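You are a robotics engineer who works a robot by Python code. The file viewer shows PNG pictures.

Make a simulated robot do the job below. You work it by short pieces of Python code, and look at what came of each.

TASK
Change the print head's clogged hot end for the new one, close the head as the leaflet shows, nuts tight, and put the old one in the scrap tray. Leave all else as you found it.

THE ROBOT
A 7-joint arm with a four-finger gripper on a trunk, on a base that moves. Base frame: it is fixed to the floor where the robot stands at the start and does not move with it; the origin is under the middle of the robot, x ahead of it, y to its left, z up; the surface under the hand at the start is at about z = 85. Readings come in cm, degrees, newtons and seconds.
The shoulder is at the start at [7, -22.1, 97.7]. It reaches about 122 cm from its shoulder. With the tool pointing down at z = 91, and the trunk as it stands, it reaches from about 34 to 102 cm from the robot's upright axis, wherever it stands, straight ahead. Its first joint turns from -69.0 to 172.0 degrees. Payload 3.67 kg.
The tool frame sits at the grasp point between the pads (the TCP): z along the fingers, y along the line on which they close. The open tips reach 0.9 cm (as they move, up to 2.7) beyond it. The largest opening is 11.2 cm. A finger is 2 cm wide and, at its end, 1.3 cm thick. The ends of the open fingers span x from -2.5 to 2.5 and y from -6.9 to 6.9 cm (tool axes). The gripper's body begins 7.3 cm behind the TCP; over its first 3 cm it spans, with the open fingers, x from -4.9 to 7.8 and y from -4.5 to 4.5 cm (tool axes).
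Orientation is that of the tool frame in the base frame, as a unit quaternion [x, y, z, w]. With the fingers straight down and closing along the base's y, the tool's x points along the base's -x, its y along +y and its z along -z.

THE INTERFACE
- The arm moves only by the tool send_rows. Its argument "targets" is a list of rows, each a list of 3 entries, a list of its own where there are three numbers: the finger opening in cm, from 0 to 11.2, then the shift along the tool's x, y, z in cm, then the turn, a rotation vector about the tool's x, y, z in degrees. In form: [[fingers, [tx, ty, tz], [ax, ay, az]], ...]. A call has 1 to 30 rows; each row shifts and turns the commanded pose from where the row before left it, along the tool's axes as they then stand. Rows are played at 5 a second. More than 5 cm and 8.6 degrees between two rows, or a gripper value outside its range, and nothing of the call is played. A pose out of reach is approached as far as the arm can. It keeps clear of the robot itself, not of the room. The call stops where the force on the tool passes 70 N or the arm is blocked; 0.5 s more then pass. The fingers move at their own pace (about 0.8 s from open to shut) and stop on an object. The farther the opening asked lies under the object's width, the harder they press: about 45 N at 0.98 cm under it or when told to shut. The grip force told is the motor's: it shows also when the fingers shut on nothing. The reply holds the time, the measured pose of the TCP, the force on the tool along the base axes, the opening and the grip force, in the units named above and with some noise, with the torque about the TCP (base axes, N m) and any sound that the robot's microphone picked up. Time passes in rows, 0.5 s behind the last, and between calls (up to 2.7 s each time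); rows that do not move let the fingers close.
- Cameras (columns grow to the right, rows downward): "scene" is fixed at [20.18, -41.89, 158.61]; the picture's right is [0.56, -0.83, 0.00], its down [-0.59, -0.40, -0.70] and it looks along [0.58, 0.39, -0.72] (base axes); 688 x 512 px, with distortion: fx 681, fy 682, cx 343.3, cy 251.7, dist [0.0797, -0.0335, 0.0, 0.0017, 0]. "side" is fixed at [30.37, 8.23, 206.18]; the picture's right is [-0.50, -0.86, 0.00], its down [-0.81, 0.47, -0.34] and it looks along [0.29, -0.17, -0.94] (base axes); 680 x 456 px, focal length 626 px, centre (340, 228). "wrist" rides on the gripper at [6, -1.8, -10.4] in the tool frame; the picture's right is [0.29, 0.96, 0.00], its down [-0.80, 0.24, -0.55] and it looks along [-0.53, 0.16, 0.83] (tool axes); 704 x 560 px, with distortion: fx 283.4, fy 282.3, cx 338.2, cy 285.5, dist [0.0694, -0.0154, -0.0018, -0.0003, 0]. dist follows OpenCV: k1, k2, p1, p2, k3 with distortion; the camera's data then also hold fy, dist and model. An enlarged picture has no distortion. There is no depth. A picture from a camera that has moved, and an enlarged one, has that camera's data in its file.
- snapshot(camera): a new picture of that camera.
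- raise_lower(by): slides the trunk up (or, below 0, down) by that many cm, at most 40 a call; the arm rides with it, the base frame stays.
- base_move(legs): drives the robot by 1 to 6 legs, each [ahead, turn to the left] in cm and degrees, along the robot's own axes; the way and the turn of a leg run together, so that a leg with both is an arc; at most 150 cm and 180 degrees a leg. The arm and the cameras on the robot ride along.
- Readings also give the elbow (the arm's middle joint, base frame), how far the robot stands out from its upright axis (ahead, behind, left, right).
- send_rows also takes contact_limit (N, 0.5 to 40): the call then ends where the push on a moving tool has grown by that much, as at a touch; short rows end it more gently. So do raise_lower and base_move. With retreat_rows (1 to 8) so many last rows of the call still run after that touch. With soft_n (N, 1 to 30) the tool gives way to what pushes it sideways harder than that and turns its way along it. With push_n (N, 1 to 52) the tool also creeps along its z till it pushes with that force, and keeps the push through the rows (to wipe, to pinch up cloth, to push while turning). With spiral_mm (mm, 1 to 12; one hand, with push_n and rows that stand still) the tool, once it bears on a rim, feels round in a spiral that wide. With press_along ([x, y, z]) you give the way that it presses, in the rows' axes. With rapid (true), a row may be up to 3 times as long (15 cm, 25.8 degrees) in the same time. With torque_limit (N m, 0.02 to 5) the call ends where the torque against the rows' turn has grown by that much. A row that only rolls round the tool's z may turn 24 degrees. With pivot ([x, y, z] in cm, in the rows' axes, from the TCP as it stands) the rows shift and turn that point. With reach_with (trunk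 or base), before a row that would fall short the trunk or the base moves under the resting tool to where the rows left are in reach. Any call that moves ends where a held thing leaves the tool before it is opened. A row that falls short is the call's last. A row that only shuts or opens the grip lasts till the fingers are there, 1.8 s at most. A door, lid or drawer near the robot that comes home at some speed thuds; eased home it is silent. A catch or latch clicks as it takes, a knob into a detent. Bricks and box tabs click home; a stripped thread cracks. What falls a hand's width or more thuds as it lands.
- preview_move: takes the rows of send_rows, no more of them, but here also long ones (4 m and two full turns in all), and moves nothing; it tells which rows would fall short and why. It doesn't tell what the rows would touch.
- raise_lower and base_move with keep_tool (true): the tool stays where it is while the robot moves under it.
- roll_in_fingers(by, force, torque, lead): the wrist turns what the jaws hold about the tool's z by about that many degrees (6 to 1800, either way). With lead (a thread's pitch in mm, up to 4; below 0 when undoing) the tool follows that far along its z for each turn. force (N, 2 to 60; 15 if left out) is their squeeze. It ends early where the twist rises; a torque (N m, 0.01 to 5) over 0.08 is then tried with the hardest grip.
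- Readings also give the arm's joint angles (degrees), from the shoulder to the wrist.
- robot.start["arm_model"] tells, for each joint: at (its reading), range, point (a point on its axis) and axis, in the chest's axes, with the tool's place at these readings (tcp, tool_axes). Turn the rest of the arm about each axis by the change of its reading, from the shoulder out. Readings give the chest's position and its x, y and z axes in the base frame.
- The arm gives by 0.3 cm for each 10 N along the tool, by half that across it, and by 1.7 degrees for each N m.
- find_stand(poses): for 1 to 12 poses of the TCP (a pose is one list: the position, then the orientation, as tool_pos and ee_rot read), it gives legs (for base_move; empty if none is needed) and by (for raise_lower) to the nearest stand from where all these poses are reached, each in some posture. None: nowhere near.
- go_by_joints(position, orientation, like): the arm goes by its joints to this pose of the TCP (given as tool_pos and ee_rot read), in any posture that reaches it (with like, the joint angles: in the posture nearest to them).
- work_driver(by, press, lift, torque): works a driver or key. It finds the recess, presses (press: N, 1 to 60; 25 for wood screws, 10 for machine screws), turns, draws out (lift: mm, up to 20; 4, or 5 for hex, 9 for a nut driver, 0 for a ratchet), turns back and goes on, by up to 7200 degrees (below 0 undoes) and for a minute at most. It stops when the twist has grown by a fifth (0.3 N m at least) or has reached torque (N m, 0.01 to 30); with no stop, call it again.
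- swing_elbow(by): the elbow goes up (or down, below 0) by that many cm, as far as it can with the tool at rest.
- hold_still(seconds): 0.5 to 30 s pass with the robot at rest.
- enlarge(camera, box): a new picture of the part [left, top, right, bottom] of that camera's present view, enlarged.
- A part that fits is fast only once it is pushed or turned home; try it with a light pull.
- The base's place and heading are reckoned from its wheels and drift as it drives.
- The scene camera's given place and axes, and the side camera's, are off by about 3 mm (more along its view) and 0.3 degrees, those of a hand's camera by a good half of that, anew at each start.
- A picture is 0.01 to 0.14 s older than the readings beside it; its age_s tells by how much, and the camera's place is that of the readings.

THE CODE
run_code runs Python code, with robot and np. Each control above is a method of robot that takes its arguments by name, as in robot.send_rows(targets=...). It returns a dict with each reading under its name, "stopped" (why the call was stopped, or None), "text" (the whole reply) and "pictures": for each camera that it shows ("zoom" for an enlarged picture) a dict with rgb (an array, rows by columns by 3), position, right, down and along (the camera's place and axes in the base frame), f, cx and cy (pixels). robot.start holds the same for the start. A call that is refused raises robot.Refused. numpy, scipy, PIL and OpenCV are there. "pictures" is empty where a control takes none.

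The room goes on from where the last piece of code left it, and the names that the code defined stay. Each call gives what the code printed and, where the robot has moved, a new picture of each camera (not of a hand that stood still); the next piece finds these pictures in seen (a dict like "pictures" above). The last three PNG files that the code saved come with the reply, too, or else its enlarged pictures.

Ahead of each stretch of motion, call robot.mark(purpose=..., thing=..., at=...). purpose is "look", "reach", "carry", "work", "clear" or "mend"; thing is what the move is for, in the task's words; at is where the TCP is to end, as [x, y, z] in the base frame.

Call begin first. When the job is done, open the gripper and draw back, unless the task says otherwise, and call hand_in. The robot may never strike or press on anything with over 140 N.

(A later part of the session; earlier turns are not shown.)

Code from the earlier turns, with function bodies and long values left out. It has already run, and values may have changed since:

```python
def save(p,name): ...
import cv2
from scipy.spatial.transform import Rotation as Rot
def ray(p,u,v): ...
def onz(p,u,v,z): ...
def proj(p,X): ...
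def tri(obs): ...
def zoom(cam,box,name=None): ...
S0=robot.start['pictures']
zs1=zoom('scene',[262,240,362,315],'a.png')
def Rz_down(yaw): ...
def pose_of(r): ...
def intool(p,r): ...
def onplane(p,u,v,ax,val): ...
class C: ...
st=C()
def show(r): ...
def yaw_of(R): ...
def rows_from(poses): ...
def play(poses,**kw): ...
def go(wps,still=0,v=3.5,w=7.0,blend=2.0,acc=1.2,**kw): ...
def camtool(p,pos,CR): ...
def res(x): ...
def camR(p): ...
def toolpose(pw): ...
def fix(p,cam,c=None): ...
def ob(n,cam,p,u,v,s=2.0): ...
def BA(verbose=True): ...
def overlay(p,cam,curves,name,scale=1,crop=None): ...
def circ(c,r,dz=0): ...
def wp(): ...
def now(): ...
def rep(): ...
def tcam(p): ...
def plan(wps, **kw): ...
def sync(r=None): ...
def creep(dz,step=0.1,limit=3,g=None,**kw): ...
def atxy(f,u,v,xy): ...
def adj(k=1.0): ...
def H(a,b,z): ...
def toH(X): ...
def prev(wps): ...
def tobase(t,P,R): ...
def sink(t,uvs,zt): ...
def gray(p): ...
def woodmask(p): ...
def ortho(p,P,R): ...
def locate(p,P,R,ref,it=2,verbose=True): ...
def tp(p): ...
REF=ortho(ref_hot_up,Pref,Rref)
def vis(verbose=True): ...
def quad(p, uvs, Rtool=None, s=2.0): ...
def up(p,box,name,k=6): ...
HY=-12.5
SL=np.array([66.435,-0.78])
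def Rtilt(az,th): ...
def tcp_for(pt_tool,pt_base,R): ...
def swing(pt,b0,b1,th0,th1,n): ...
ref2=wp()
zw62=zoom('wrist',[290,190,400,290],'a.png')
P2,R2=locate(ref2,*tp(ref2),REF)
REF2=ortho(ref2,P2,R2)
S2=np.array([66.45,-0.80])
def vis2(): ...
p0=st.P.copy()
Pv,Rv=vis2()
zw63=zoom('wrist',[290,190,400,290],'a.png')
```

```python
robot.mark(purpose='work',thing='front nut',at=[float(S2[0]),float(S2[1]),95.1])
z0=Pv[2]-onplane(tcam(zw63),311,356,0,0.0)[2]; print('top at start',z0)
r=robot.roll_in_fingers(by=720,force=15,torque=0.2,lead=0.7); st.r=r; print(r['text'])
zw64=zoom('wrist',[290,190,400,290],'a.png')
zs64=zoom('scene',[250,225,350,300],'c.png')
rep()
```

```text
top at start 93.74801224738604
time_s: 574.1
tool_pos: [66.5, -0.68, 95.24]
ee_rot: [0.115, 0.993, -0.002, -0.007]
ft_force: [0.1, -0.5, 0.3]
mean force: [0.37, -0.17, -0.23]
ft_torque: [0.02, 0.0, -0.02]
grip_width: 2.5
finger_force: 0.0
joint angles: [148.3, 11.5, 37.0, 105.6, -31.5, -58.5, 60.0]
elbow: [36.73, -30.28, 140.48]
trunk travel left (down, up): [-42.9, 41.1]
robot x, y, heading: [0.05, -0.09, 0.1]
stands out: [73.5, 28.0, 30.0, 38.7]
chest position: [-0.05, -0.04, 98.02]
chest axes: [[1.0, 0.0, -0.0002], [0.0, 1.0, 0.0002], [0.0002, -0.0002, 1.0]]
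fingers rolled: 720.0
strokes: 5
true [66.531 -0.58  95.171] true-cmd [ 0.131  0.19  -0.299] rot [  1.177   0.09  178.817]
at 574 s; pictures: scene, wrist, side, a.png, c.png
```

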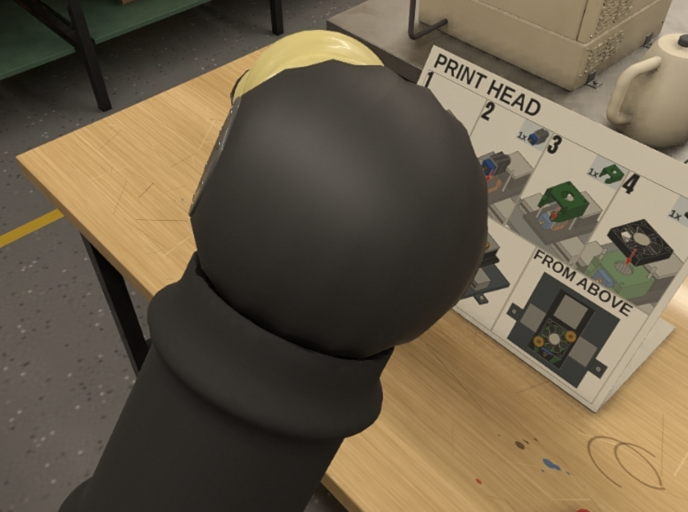

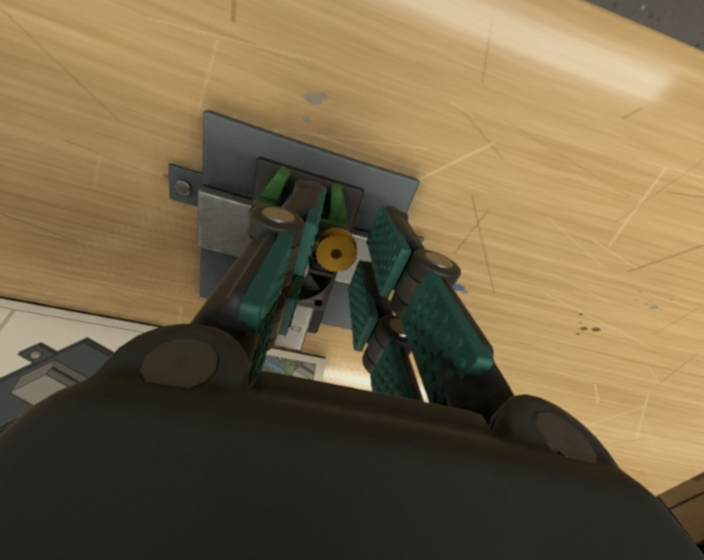

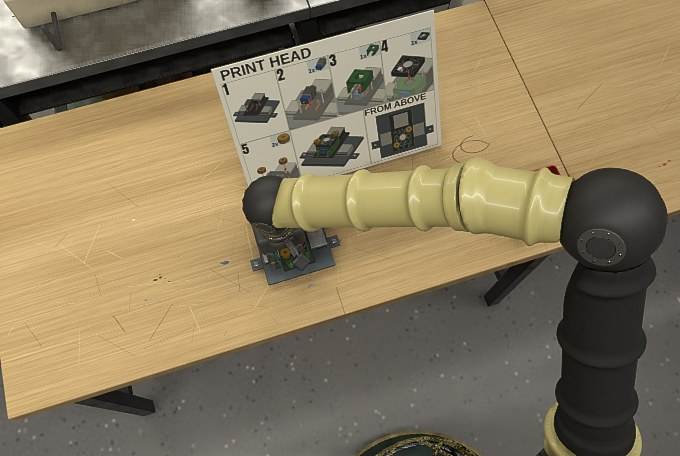

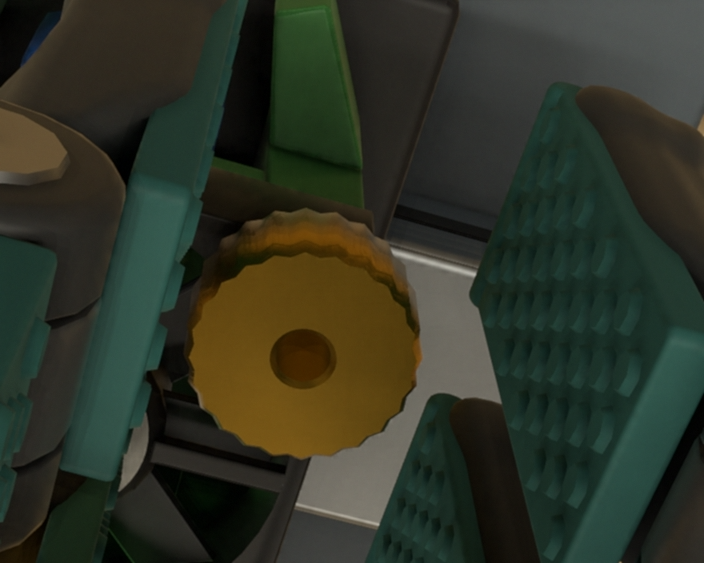

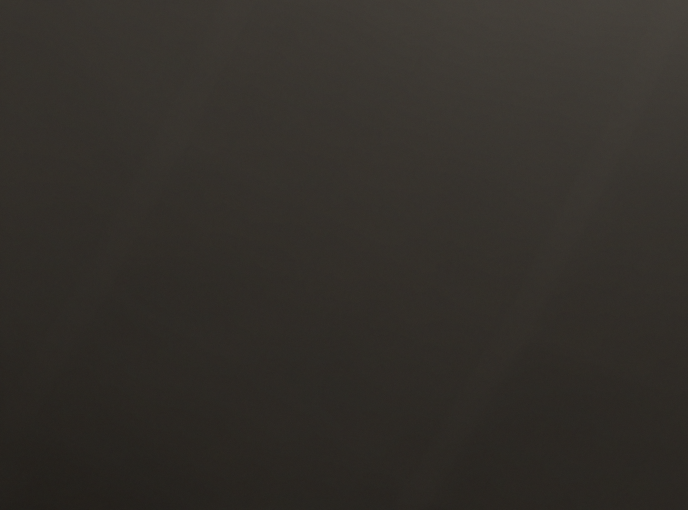

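```python
Pv,Rv=vis()
f=tobase(tcam(zw64),Pv,Rv); print('top now',atxy(f,303,358,S2))
st.P,st.R=Pv.copy(),Rv; st.g=2.5
Pn=np.array([66.47,-0.73,Pv[2]+0.14]); Rn=Rot.from_rotvec(0.5*(Rz_down(yaw_of(Rv))*Rv.inv()).as_rotvec())*Rv
r=play([((st.P+Pn)/2,Rn,2.9),(Pn,Rn,2.9)])
Pv,Rv=vis(); print(Pv+Rv.apply([0,0,2.0]))
r=robot.roll_in_fingers(by=1260,force=15,torque=0.2,lead=0.7); st.r=r; print(r['text'])
zw65=zoom('wrist',[290,190,400,290],'a.png')
```

```text
n 261 rms 1.15 P [66.491 -0.67  95.232] yaw -13.27 z [-0.013  0.001 -1.   ] sd [0.002 0.003 0.002 0.005 0.011 0.003]
top now [66.448 -0.748 93.662]
{'stopped': None, 'time_s': 574.7, 'tool_pos': [66.52, -0.83, 95.27], 'ee_rot': [0.116, 0.993, -0.004, -0.003], 'ft_force': [0.6, 0.0, 0.1], 'ft_torque': [0.0, 0.03, -0.01], 'grip_width': 2.9, 'finger_force': 0.0, 'joint angles': [148.6, 11.2, 36.9, 105.6, -31.6, -58.6, 60.1]}
  meas-cmd [ 0.05  -0.1   -0.102] rot [-0.443  0.017 -0.059] yaw -13.32
   ["joints allow a turn about the tool's z of: [130.0, -260.0]"]
n 262 rms 1.35 P [66.541 -0.742 95.341] yaw -13.27 z [-0.009 -0.006 -1.   ] sd [0.002 0.003 0.002 0.006 0.012 0.003]
[66.523 -0.754 93.341]
time_s: 641.0
tool_pos: [66.47, -0.91, 95.16]
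ee_rot: [0.807, 0.59, 0.0, -0.005]
ft_force: [-0.7, -0.7, 0.5]
mean force: [-0.4, 0.29, -0.15]
ft_torque: [-0.01, -0.02, 0.03]
grip_width: 2.5
finger_force: 0.1
joint angles: [160.6, -15.5, 11.7, 106.0, 13.8, -52.5, 115.6]
elbow: [26.87, -7.36, 143.7]
trunk travel left (down, up): [-42.8, 41.2]
robot x, y, heading: [0.05, -0.1, 0.1]
stands out: [72.5, 28.0, 30.0, 30.4]
chest position: [-0.03, -0.02, 98.0]
chest axes: [[1.0, 0.0, -0.0001], [0.0, 1.0, -0.0001], [0.0001, 0.0001, 1.0]]
fingers rolled: 814.0
strokes: 8
at 641 s; pictures: scene, wrist, side, a.png
```

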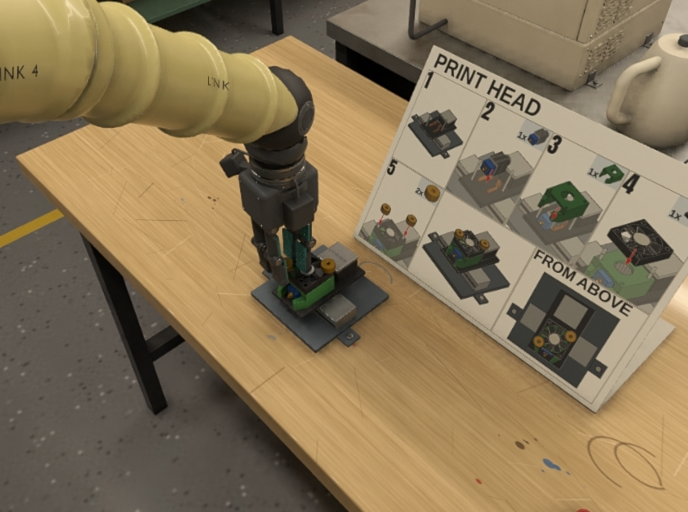

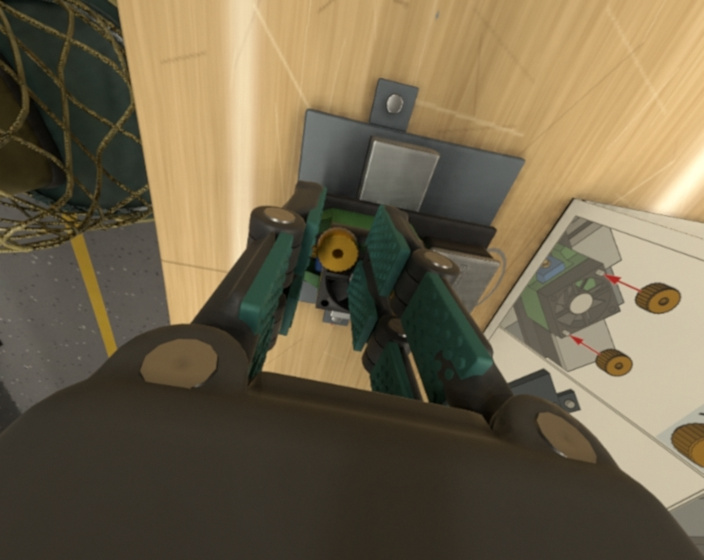

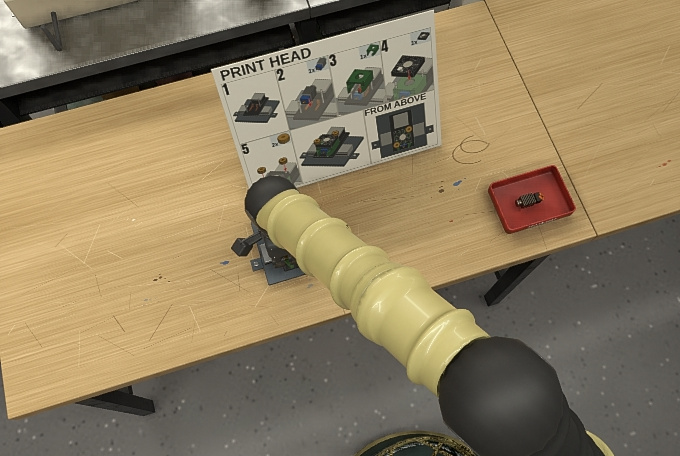

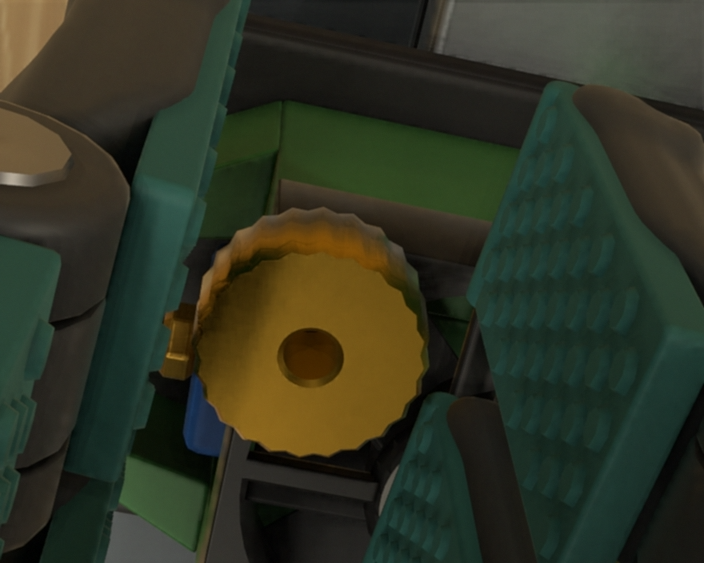

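```python
r=robot.roll_in_fingers(by=450,force=15,torque=0.2,lead=0.7); st.r=r; print(r['text'])
zw66=zoom('wrist',[290,190,400,290],'a.png')
zs66=zoom('scene',[262,240,362,315],'c.png')
```

```text
time_s: 666.1
tool_pos: [66.38, -0.71, 94.93]
ee_rot: [0.073, 0.997, 0.0, -0.002]
ft_force: [-0.9, -0.8, 1.6]
mean force: [-0.25, 0.28, 0.58]
ft_torque: [-0.03, -0.01, -0.02]
grip_width: 2.6
finger_force: 0.3
joint angles: [156.9, -3.6, 21.7, 106.1, -6.5, -51.4, 33.9]
elbow: [30.47, -17.31, 144.23]
trunk travel left (down, up): [-42.8, 41.2]
robot x, y, heading: [0.05, -0.1, 0.1]
stands out: [73.2, 28.0, 30.0, 30.0]
chest position: [-0.03, -0.05, 98.03]
chest axes: [[1.0, 0.0, -0.0001], [0.0, 1.0, 0.0002], [0.0001, -0.0002, 1.0]]
fingers rolled: 65.0
strokes: 3
stopped: the twist at the wrist rose to the torque asked for
at 666 s; pictures: scene, wrist, side, a.png, c.png
```

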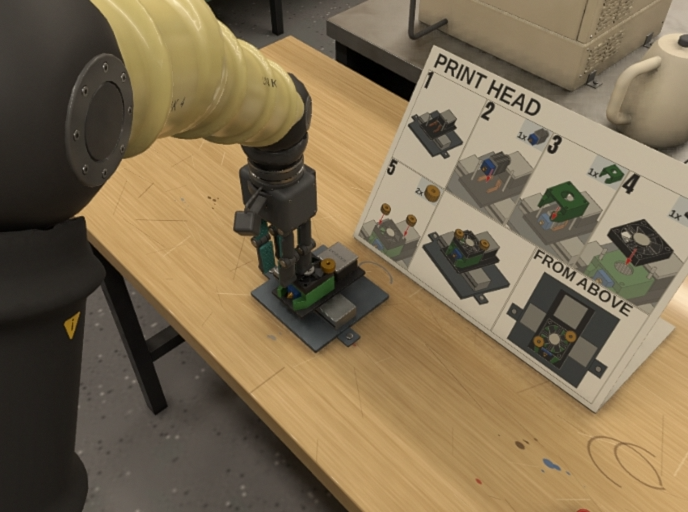

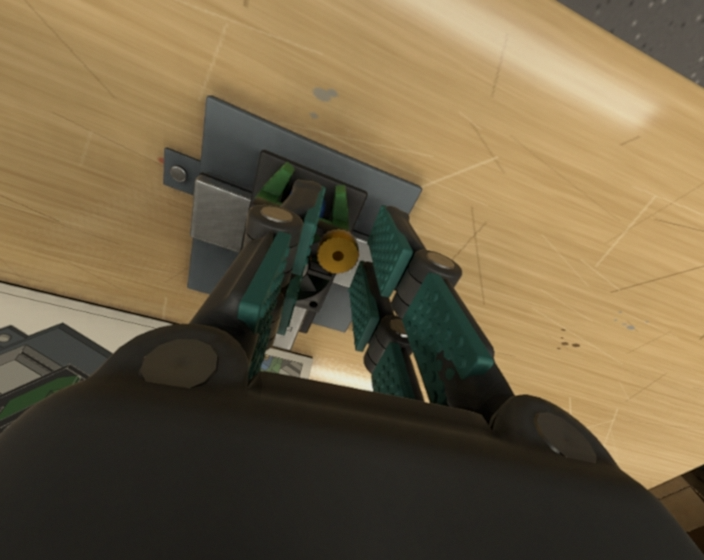

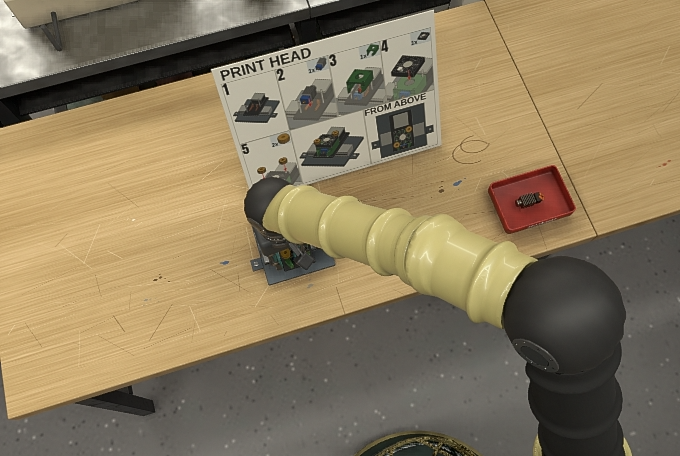

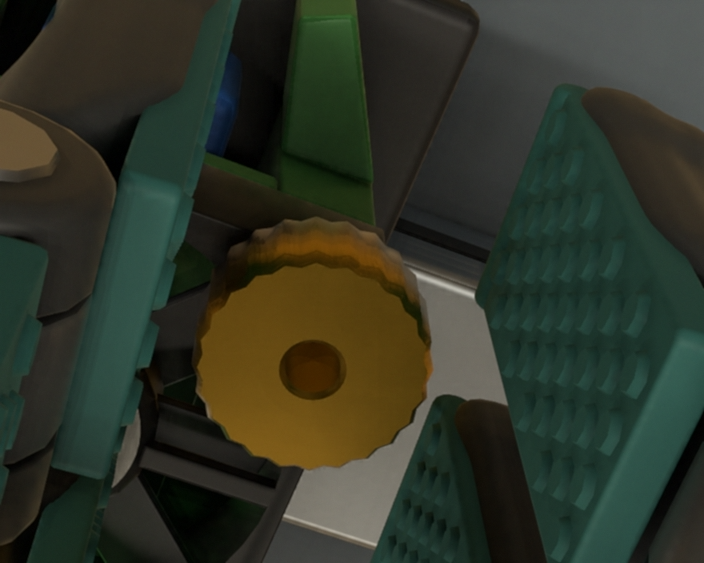

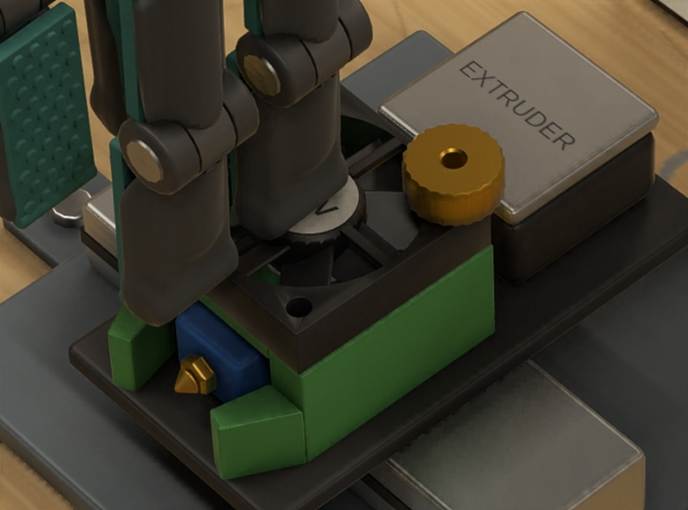

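```python
Pv,Rv=vis(); st.P,st.R=Pv.copy(),Rv; st.g=2.6
f=tobase(tcam(zw66),Pv,Rv); print('top now',atxy(f,313,369,S2))
za=zoom('wrist',[312,226,364,278],'a.png')
Pn=np.array([66.44,-0.75,Pv[2]+0.2])
r=play([(Pn,st.R,2.6),(Pn,st.R,1.0),(Pn,st.R,1.0)])
y0=yaw_of(pose_of(r)[1])
ps=[(Pn,st.R*Rot.from_euler('z',0.6*(i+1),degrees=True),1.0) for i in range(25)]
r=play(ps,torque_limit=0.28); print(r['text']); print('turned',y0-yaw_of(pose_of(r)[1]))
zb=zoom('wrist',[312,226,364,278],'b.png')
```

```text
n 217 rms 1.13 P [66.48  -0.754 94.888] yaw -8.44 z [-0.004  0.004 -1.   ] sd [0.002 0.003 0.003 0.008 0.014 0.004]
top now [66.442 -0.749 93.522]
{'stopped': None, 'time_s': 667.0, 'tool_pos': [66.39, -0.76, 95.0], 'ee_rot': [0.073, 0.997, 0.0, -0.002], 'ft_force': [0.8, 0.6, -0.8], 'ft_torque': [-0.05, -0.02, 0.03], 'grip_width': 1.64, 'finger_force': 26.5, 'joint angles': [157.0, -3.6, 21.7, 106.0, -6.5, -51.5, 33.9]}
  meas-cmd [-0.05  -0.01  -0.088] rot [-0.186  0.003  0.066] yaw -8.38
   ['mean force: [0.31, 1.15, -0.13]', "joints allow a turn about the tool's z of: [50.0, -250.0]"]
{'stopped': 'stopped in row 9: the torque grew by the amount asked; the commanded pose is now the measured one', 'time_s': 670.0, 'tool_pos': [66.38, -0.76, 95.0], 'ee_rot': [0.109, 0.994, 0.0, -0.001], 'ft_force': [0.2, 0.0, 0.0], 'ft_torque': [0.01, 0.01, -0.03], 'grip_width': 1.64, 'finger_force': 25.6, 'joint angles': [157.3, -4.5, 20.9, 106.1, -5.0, -51.3, 36.6]}
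  meas-cmd [-0.06  -0.01  -0.088] rot [-0.157 -0.132 10.925] yaw -12.52
   ["joints allow a turn about the tool's z of: [40.0, -260.0]", 'stopped in row 9: the torque grew by the amount asked; the commanded pose is now the measured one']
time_s: 670.0
tool_pos: [66.38, -0.76, 95.0]
ee_rot: [0.109, 0.994, 0.0, -0.001]
ft_force: [0.2, 0.0, 0.0]
ft_torque: [0.01, 0.01, -0.03]
grip_width: 1.64
finger_force: 25.6
joint angles: [157.3, -4.5, 20.9, 106.1, -5.0, -51.3, 36.6]
elbow: [30.15, -17.0, 144.46]
joints allow a turn about the tool's z of: [40.0, -260.0]
trunk travel left (down, up): [-42.8, 41.2]
robot x, y, heading: [0.05, -0.1, 0.1]
stands out: [73.2, 28.0, 30.0, 30.0]
chest position: [-0.03, -0.04, 98.04]
chest axes: [[1.0, 0.0, -0.0001], [0.0, 1.0, 0.0001], [0.0001, -0.0001, 1.0]]
stopped in row 9: the torque grew by the amount asked; the commanded pose is now the measured one
turned 4.140479800445084
at 670 s; pictures: scene, wrist, side, a.png, b.png
```

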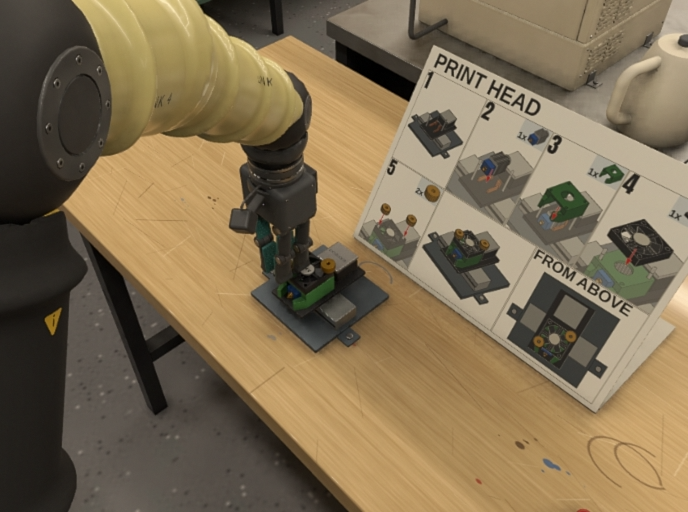

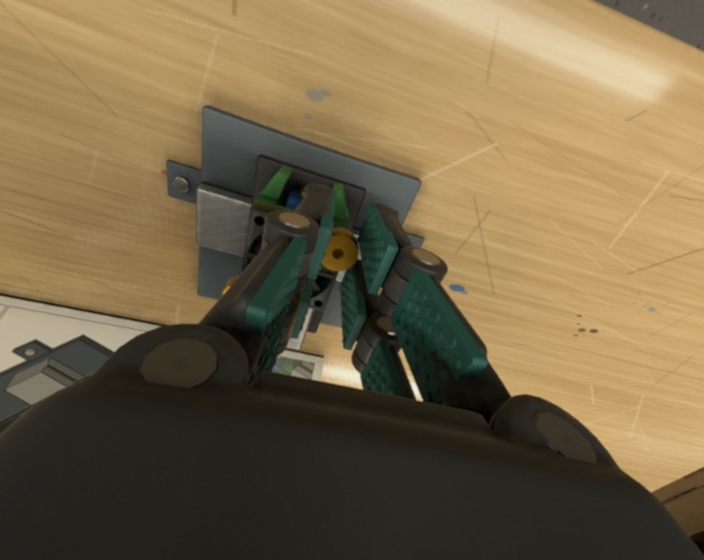

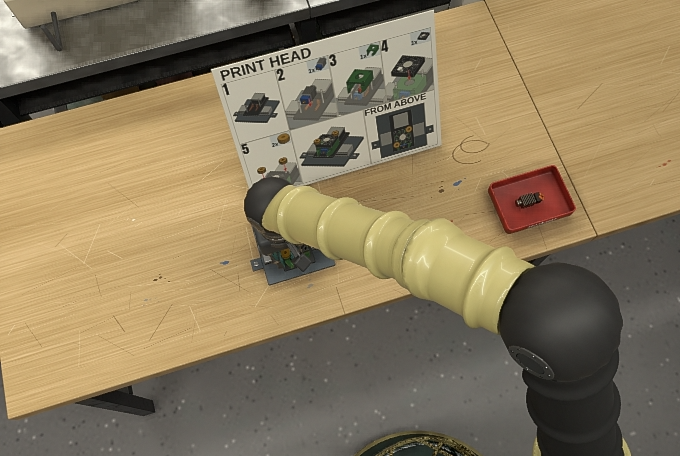

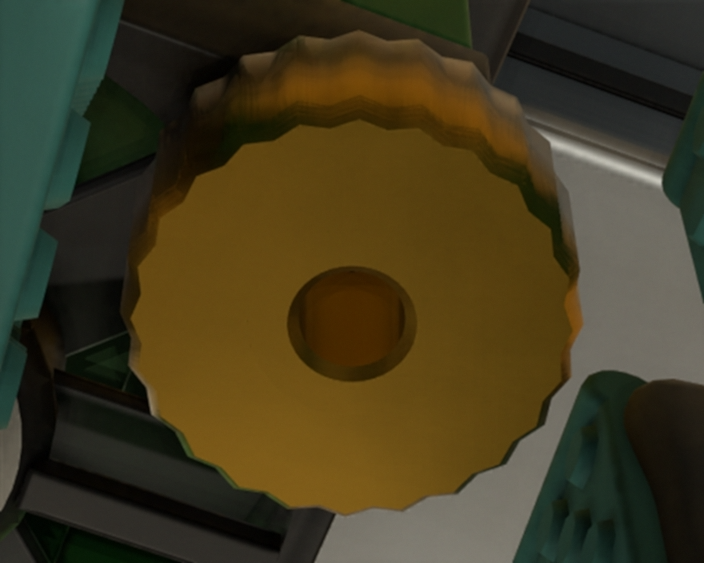

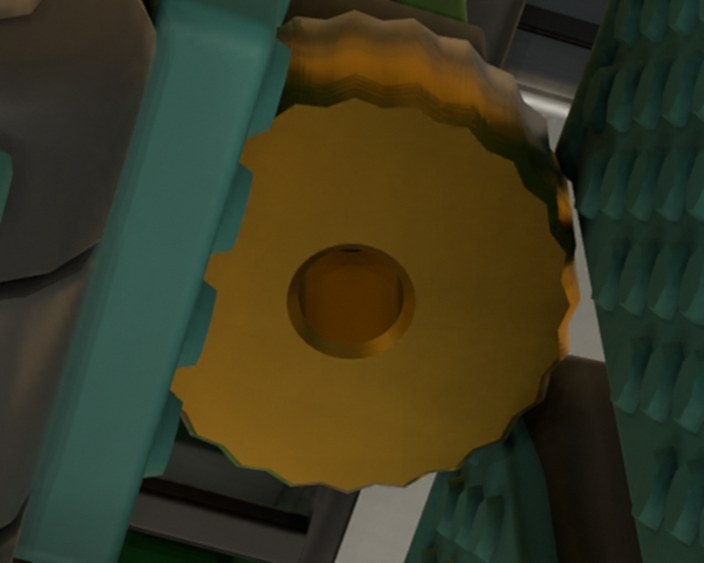

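```python
Pv,Rv=vis(); st.P,st.R=Pv.copy(),Rv
robot.mark(purpose='reach',thing='rear nut',at=[69.465,-5.49,95.1])
p0=st.P.copy()
pre=[(p0,st.R,2.3),(p0,st.R,3.1)]; st.g=3.1
r=play(pre+plan([(p0+[0,0,2.6],None,3.1),([69.465,-5.49,97.6],HY),([69.465,-5.49,96.5],HY)],v=1.5,blend=1.0))
Pv,Rv=vis(); st.P=Pv.copy()
G=np.array([69.465,-5.49,95.08])
r=go([(G+[0,0,1.0],None),(G,None)],v=0.6,blend=0.2,contact_limit=3)
assert not r['stopped']
Pv,Rv=vis(); print(Pv+Rv.apply([0,0,2.0]))
zc_=zoom('wrist',[290,190,400,290],'a.png')
```

```text
n 265 rms 1.25 P [66.503 -0.747 95.038] yaw -12.49 z [-0.001  0.003 -1.   ] sd [0.002 0.003 0.002 0.006 0.012 0.003]
{'stopped': None, 'time_s': 672.7, 'tool_pos': [69.35, -5.52, 96.56], 'ee_rot': [0.108, 0.994, 0.0, -0.001], 'ft_force': [0.2, -0.6, -0.5], 'ft_torque': [0.03, -0.01, -0.02], 'grip_width': 3.1, 'finger_force': 0.0, 'joint angles': [156.3, -1.6, 17.6, 103.4, -6.8, -53.8, 33.3]}
  meas-cmd [-0.115 -0.03   0.06 ] rot [0.012 0.114 0.098] yaw -12.4
   ["joints allow a turn about the tool's z of: [60.0, -250.0]"]
n 213 rms 1.67 P [69.365 -5.37  96.528] yaw -12.41 z [-0.     0.002 -1.   ] sd [0.004 0.004 0.003 0.009 0.021 0.003]
{'stopped': None, 'time_s': 673.8, 'tool_pos': [69.44, -5.59, 95.11], 'ee_rot': [0.108, 0.994, 0.0, -0.001], 'ft_force': [-0.6, -0.2, 0.4], 'ft_torque': [0.0, -0.04, 0.02], 'grip_width': 3.1, 'finger_force': 0.1, 'joint angles': [155.4, -1.8, 17.3, 104.0, -6.9, -52.3, 33.2]}
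  meas-cmd [-0.025 -0.1    0.03 ] rot [0.012 0.114 0.098] yaw -12.4
   ["joints allow a turn about the tool's z of: [60.0, -250.0]"]
n 174 rms 1.97 P [69.489 -5.567 95.039] yaw -12.42 z [-0.     0.002 -1.   ] sd [0.003 0.005 0.003 0.009 0.021 0.004]
[69.489 -5.564 93.039]
at 674 s; pictures: scene, wrist, side, a.png
```

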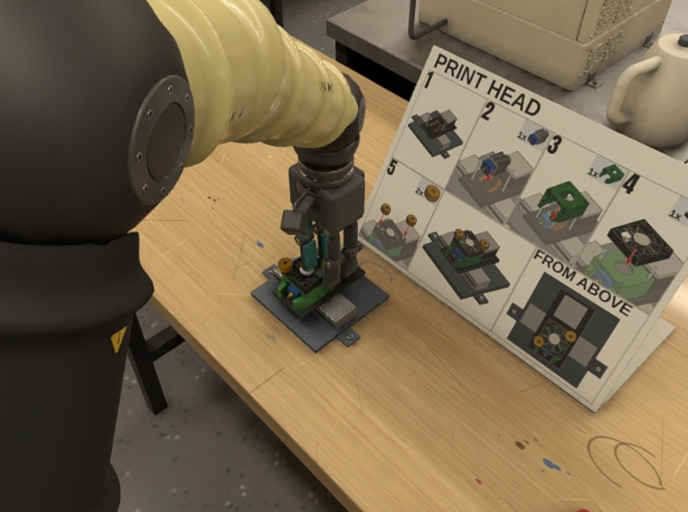

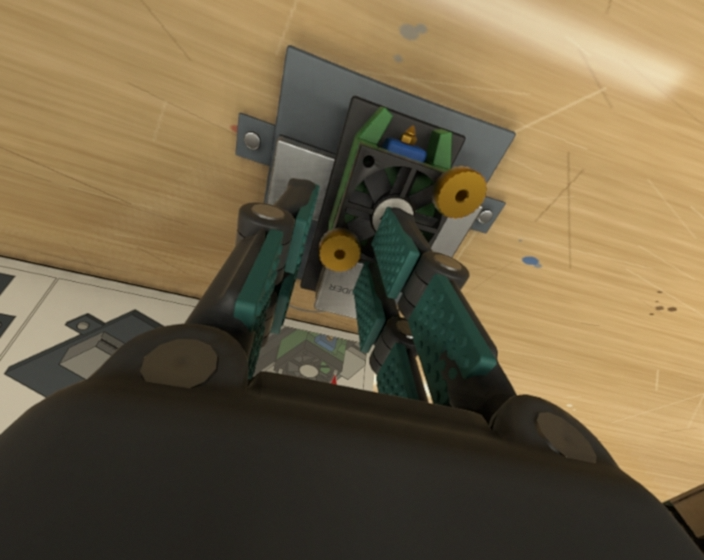

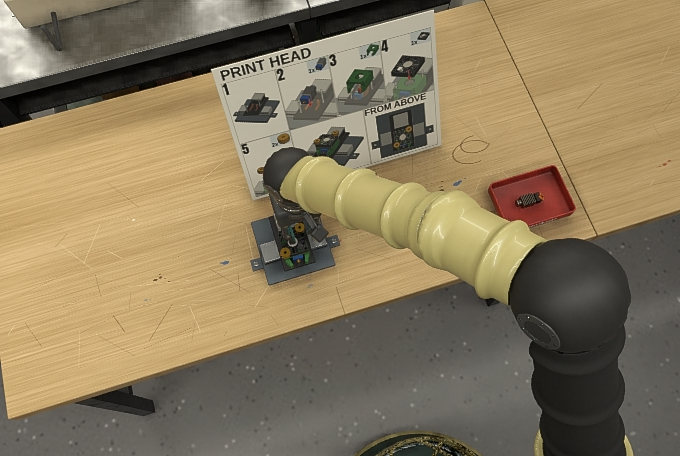

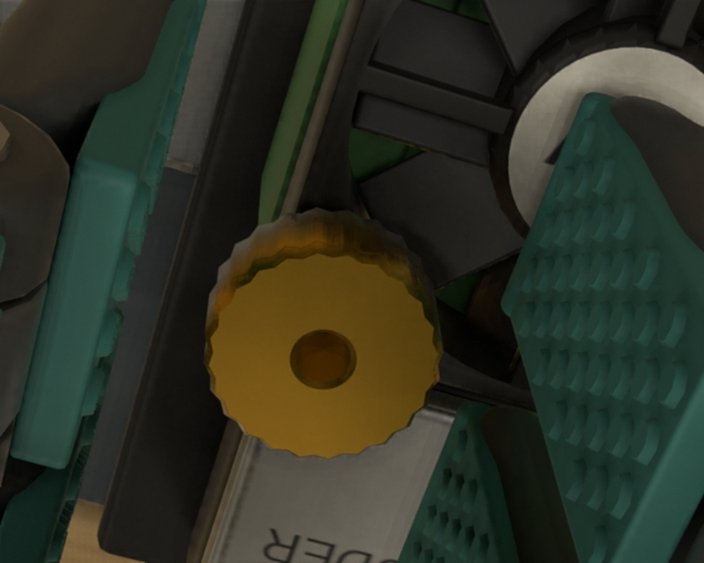

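```python
robot.mark(purpose='work',thing='rear nut',at=[69.465,-5.49,95.05])
Pn=st.P+[-0.01,0.06,0]
r=play([(Pn,st.R,2.3),(Pn,st.R,1.0),(Pn,st.R,1.0)])
y0=yaw_of(pose_of(r)[1])
ps=[(Pn,st.R*Rot.from_euler('z',0.6*(i+1),degrees=True),1.0) for i in range(28)]
r=play(ps,torque_limit=0.28); print(r['stopped']); print('turned',y0-yaw_of(pose_of(r)[1]))
```

```text
{'stopped': None, 'time_s': 674.9, 'tool_pos': [69.34, -5.43, 95.05], 'ee_rot': [0.109, 0.994, 0.0, -0.001], 'ft_force': [0.9, 1.6, 0.1], 'ft_torque': [-0.04, 0.01, -0.04], 'grip_width': 1.68, 'finger_force': 25.3, 'joint angles': [155.5, -1.8, 17.4, 104.0, -6.8, -52.3, 33.3]}
  meas-cmd [-0.115  0.    -0.03 ] rot [ 0.012  0.114 -0.016] yaw -12.52
   ['mean force: [0.69, 1.43, 0.21]', "joints allow a turn about the tool's z of: [60.0, -250.0]"]
{'stopped': None, 'time_s': 684.2, 'tool_pos': [69.34, -5.43, 95.04], 'ee_rot': [0.247, 0.969, 0.001, 0.001], 'ft_force': [-0.3, 1.0, 0.9], 'ft_torque': [-0.02, 0.02, 0.23], 'grip_width': 1.63, 'finger_force': 23.2, 'joint angles': [156.5, -5.3, 14.3, 104.0, -1.0, -51.9, 44.3]}
  meas-cmd [-0.115  0.    -0.04 ] rot [ 0.082 -0.14   0.699] yaw -28.6
   ["joints allow a turn about the tool's z of: [40.0, -270.0]"]
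None
turned 16.084598865771497
at 684 s; pictures: scene, wrist, side
```

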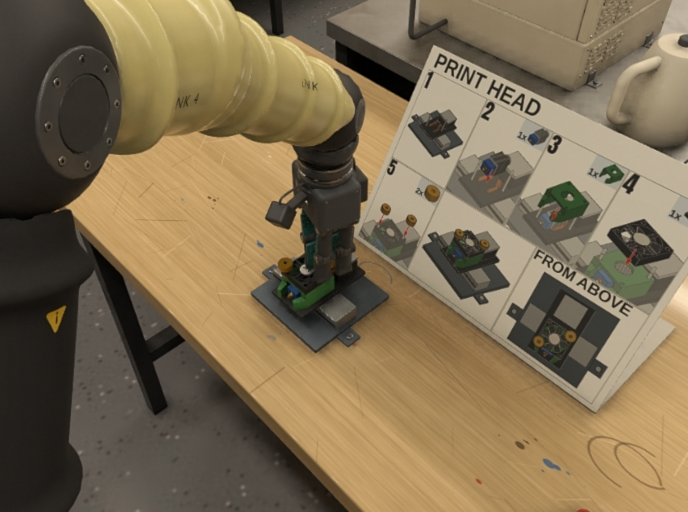

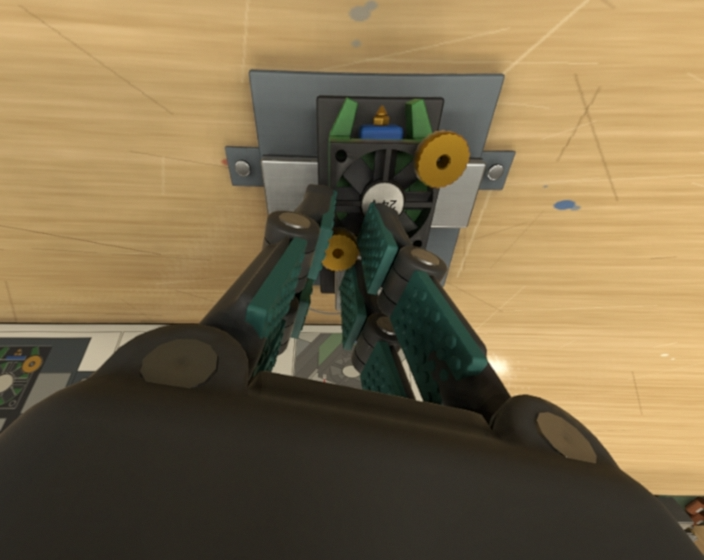

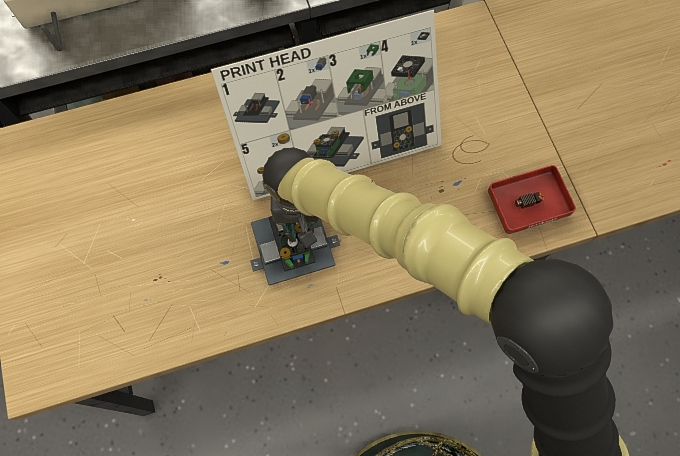

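```python
robot.mark(purpose='clear',thing='print head',at=[59.0,0.0,110.0])
p0=st.P.copy(); pre=[(p0,st.R,2.3),(p0,st.R,3.2)]; st.g=3.2
r=play(pre+plan([(p0+[0,0,4.0],None,3.2,1.5),([64,-2,105],-15,11.2),([59,0,110],-5,11.2)],v=3.0,blend=2.5))
za=zoom('scene',[262,240,362,315],'a.png')
zb=zoom('side',[478,155,588,243],'b.png')
p=wp(); uv=proj(fix(p,'wrist'),[67.5,-3.1,91])[0]; zc_=zoom('wrist',[uv[0]-55,uv[1]-55,uv[0]+55,uv[1]+55],'c.png')
```

```text
{'stopped': None, 'time_s': 687.9, 'tool_pos': [58.9, -0.01, 110.02], 'ee_rot': [0.044, 0.999, 0.0, 0.001], 'ft_force': [-0.6, 0.7, 0.6], 'ft_torque': [-0.03, 0.05, -0.04], 'grip_width': 11.22, 'finger_force': 0.1, 'joint angles': [169.8, 1.8, 27.6, 106.1, -6.9, -65.8, 34.8]}
  meas-cmd [-0.1  -0.01  0.02] rot [-0.005 -0.114 -0.044] yaw -5.04
   ["joints allow a turn about the tool's z of: [130.0, -260.0]"]
at 688 s; pictures: scene, wrist, side, a.png, b.png, c.png
```

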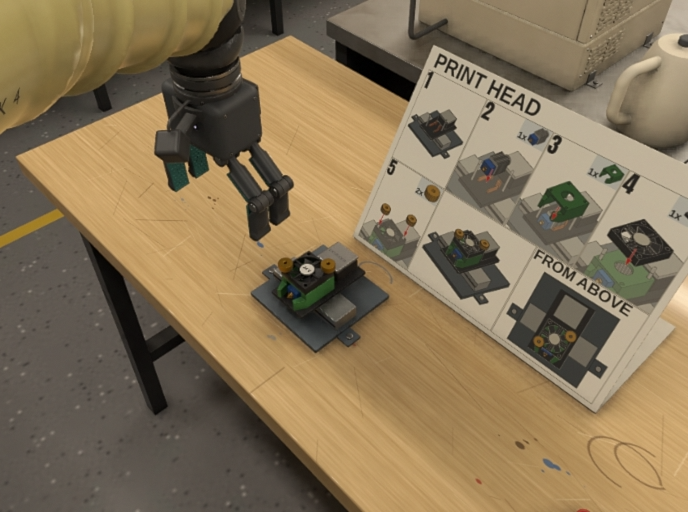

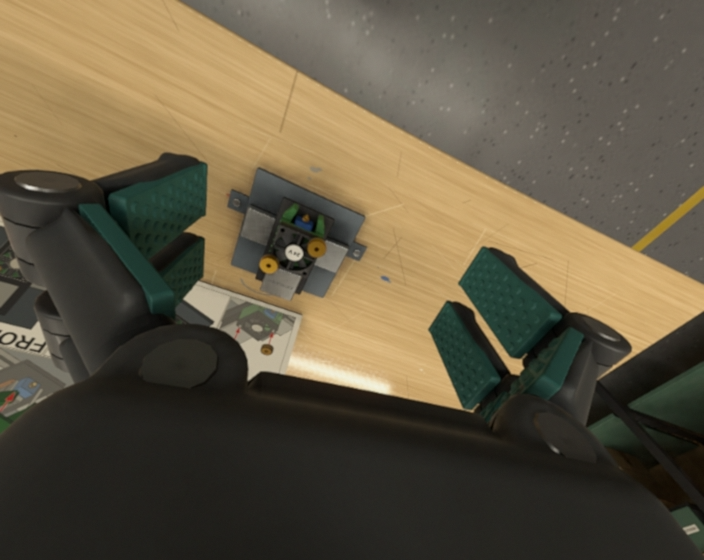

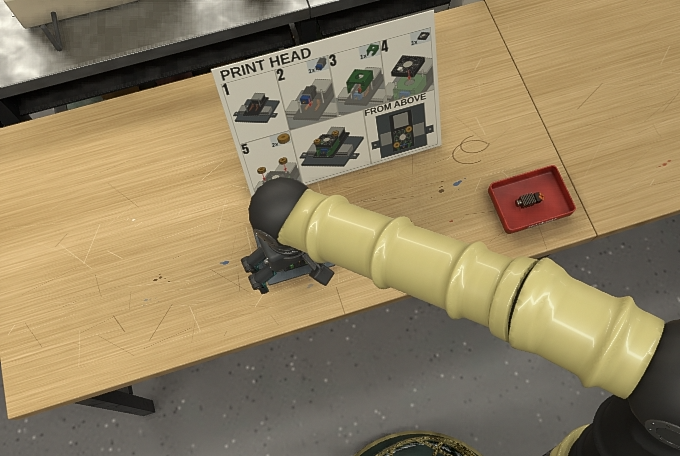

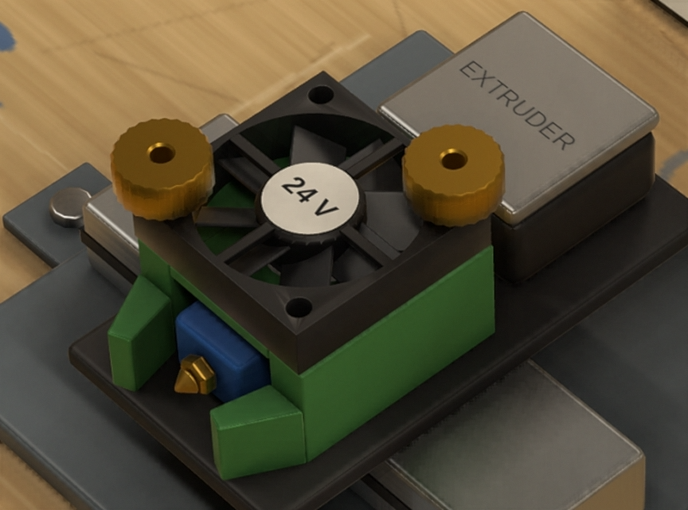

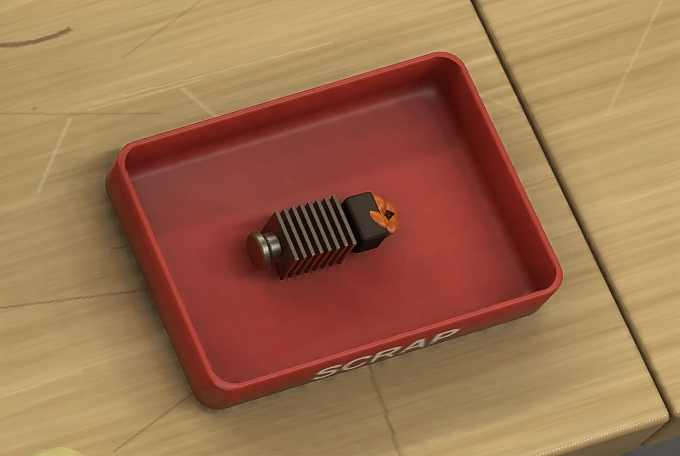

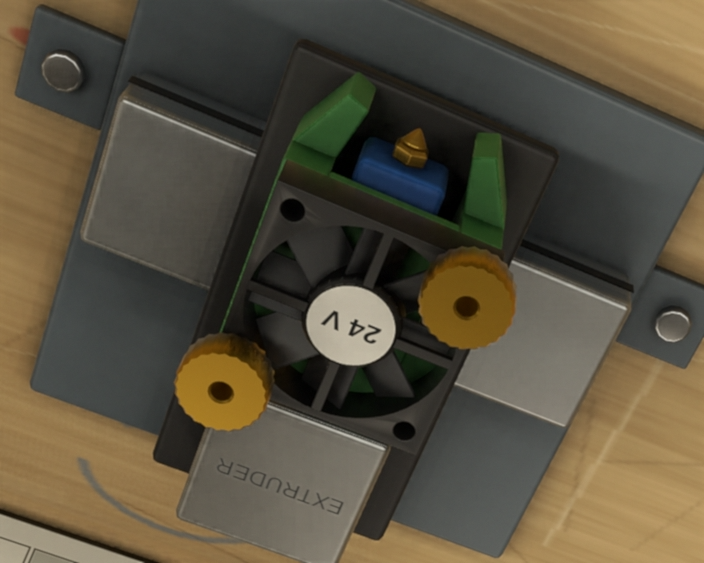

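```python
def shift(a,b,c,h):
    A=cv2.GaussianBlur(gray(a),(0,0),1.0);B=cv2.GaussianBlur(gray(b),(0,0),1.0)
    T=A[c[1]-h:c[1]+h,c[0]-h:c[0]+h]; I=B[c[1]-h-5:c[1]+h+5,c[0]-h-5:c[0]+h+5]
    m=cv2.matchTemplate(I,T,cv2.TM_CCOEFF_NORMED); i,j=np.unravel_index(m.argmax(),m.shape)
    return np.array([j-5+(m[i,j+1]-m[i,j-1])/2/(2*m[i,j]-m[i,j+1]-m[i,j-1]),i-5+(m[i+1,j]-m[i-1,j])/2/(2*m[i,j]-m[i+1,j]-m[i-1,j])]),round(float(m.max()),3)
for n,c,h in [('front nut',(160,152),18),('rear nut',(453,159),18),('extruder text',(520,105),30)]: print(n,shift(zs1,za,c,h),'px; 36 px = 1 cm in height')
s_now=robot.snapshot(camera='scene')['pictures']['scene']
for n,c in [('leaflet top',(470,75)),('leaflet low',(570,340)),('kettle',(640,80))]: print(n,shift(S0['scene'],s_now,c,20))
d_now=robot.snapshot(camera='side')['pictures']['side']; print('tray',shift(S0['side'],d_now,(560,175),12))
```

```text
front nut (array([0.066, 0.861]), 0.998) px; 36 px = 1 cm in height
rear nut (array([-0.102,  0.876]), 0.998) px; 36 px = 1 cm in height
extruder text (array([-0.002,  0.007]), 0.999) px; 36 px = 1 cm in height
leaflet top (array([-0.   , -0.002]), 1.0)
leaflet low (array([0.005, 0.015]), 1.0)
kettle (array([ 0.001, -0.005]), 1.0)
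tray (array([-0.009,  0.011]), 1.0)
at 688 s; pictures: none, as the robot has not moved
```

Request:
hand_in()

```text
Handed in.
```

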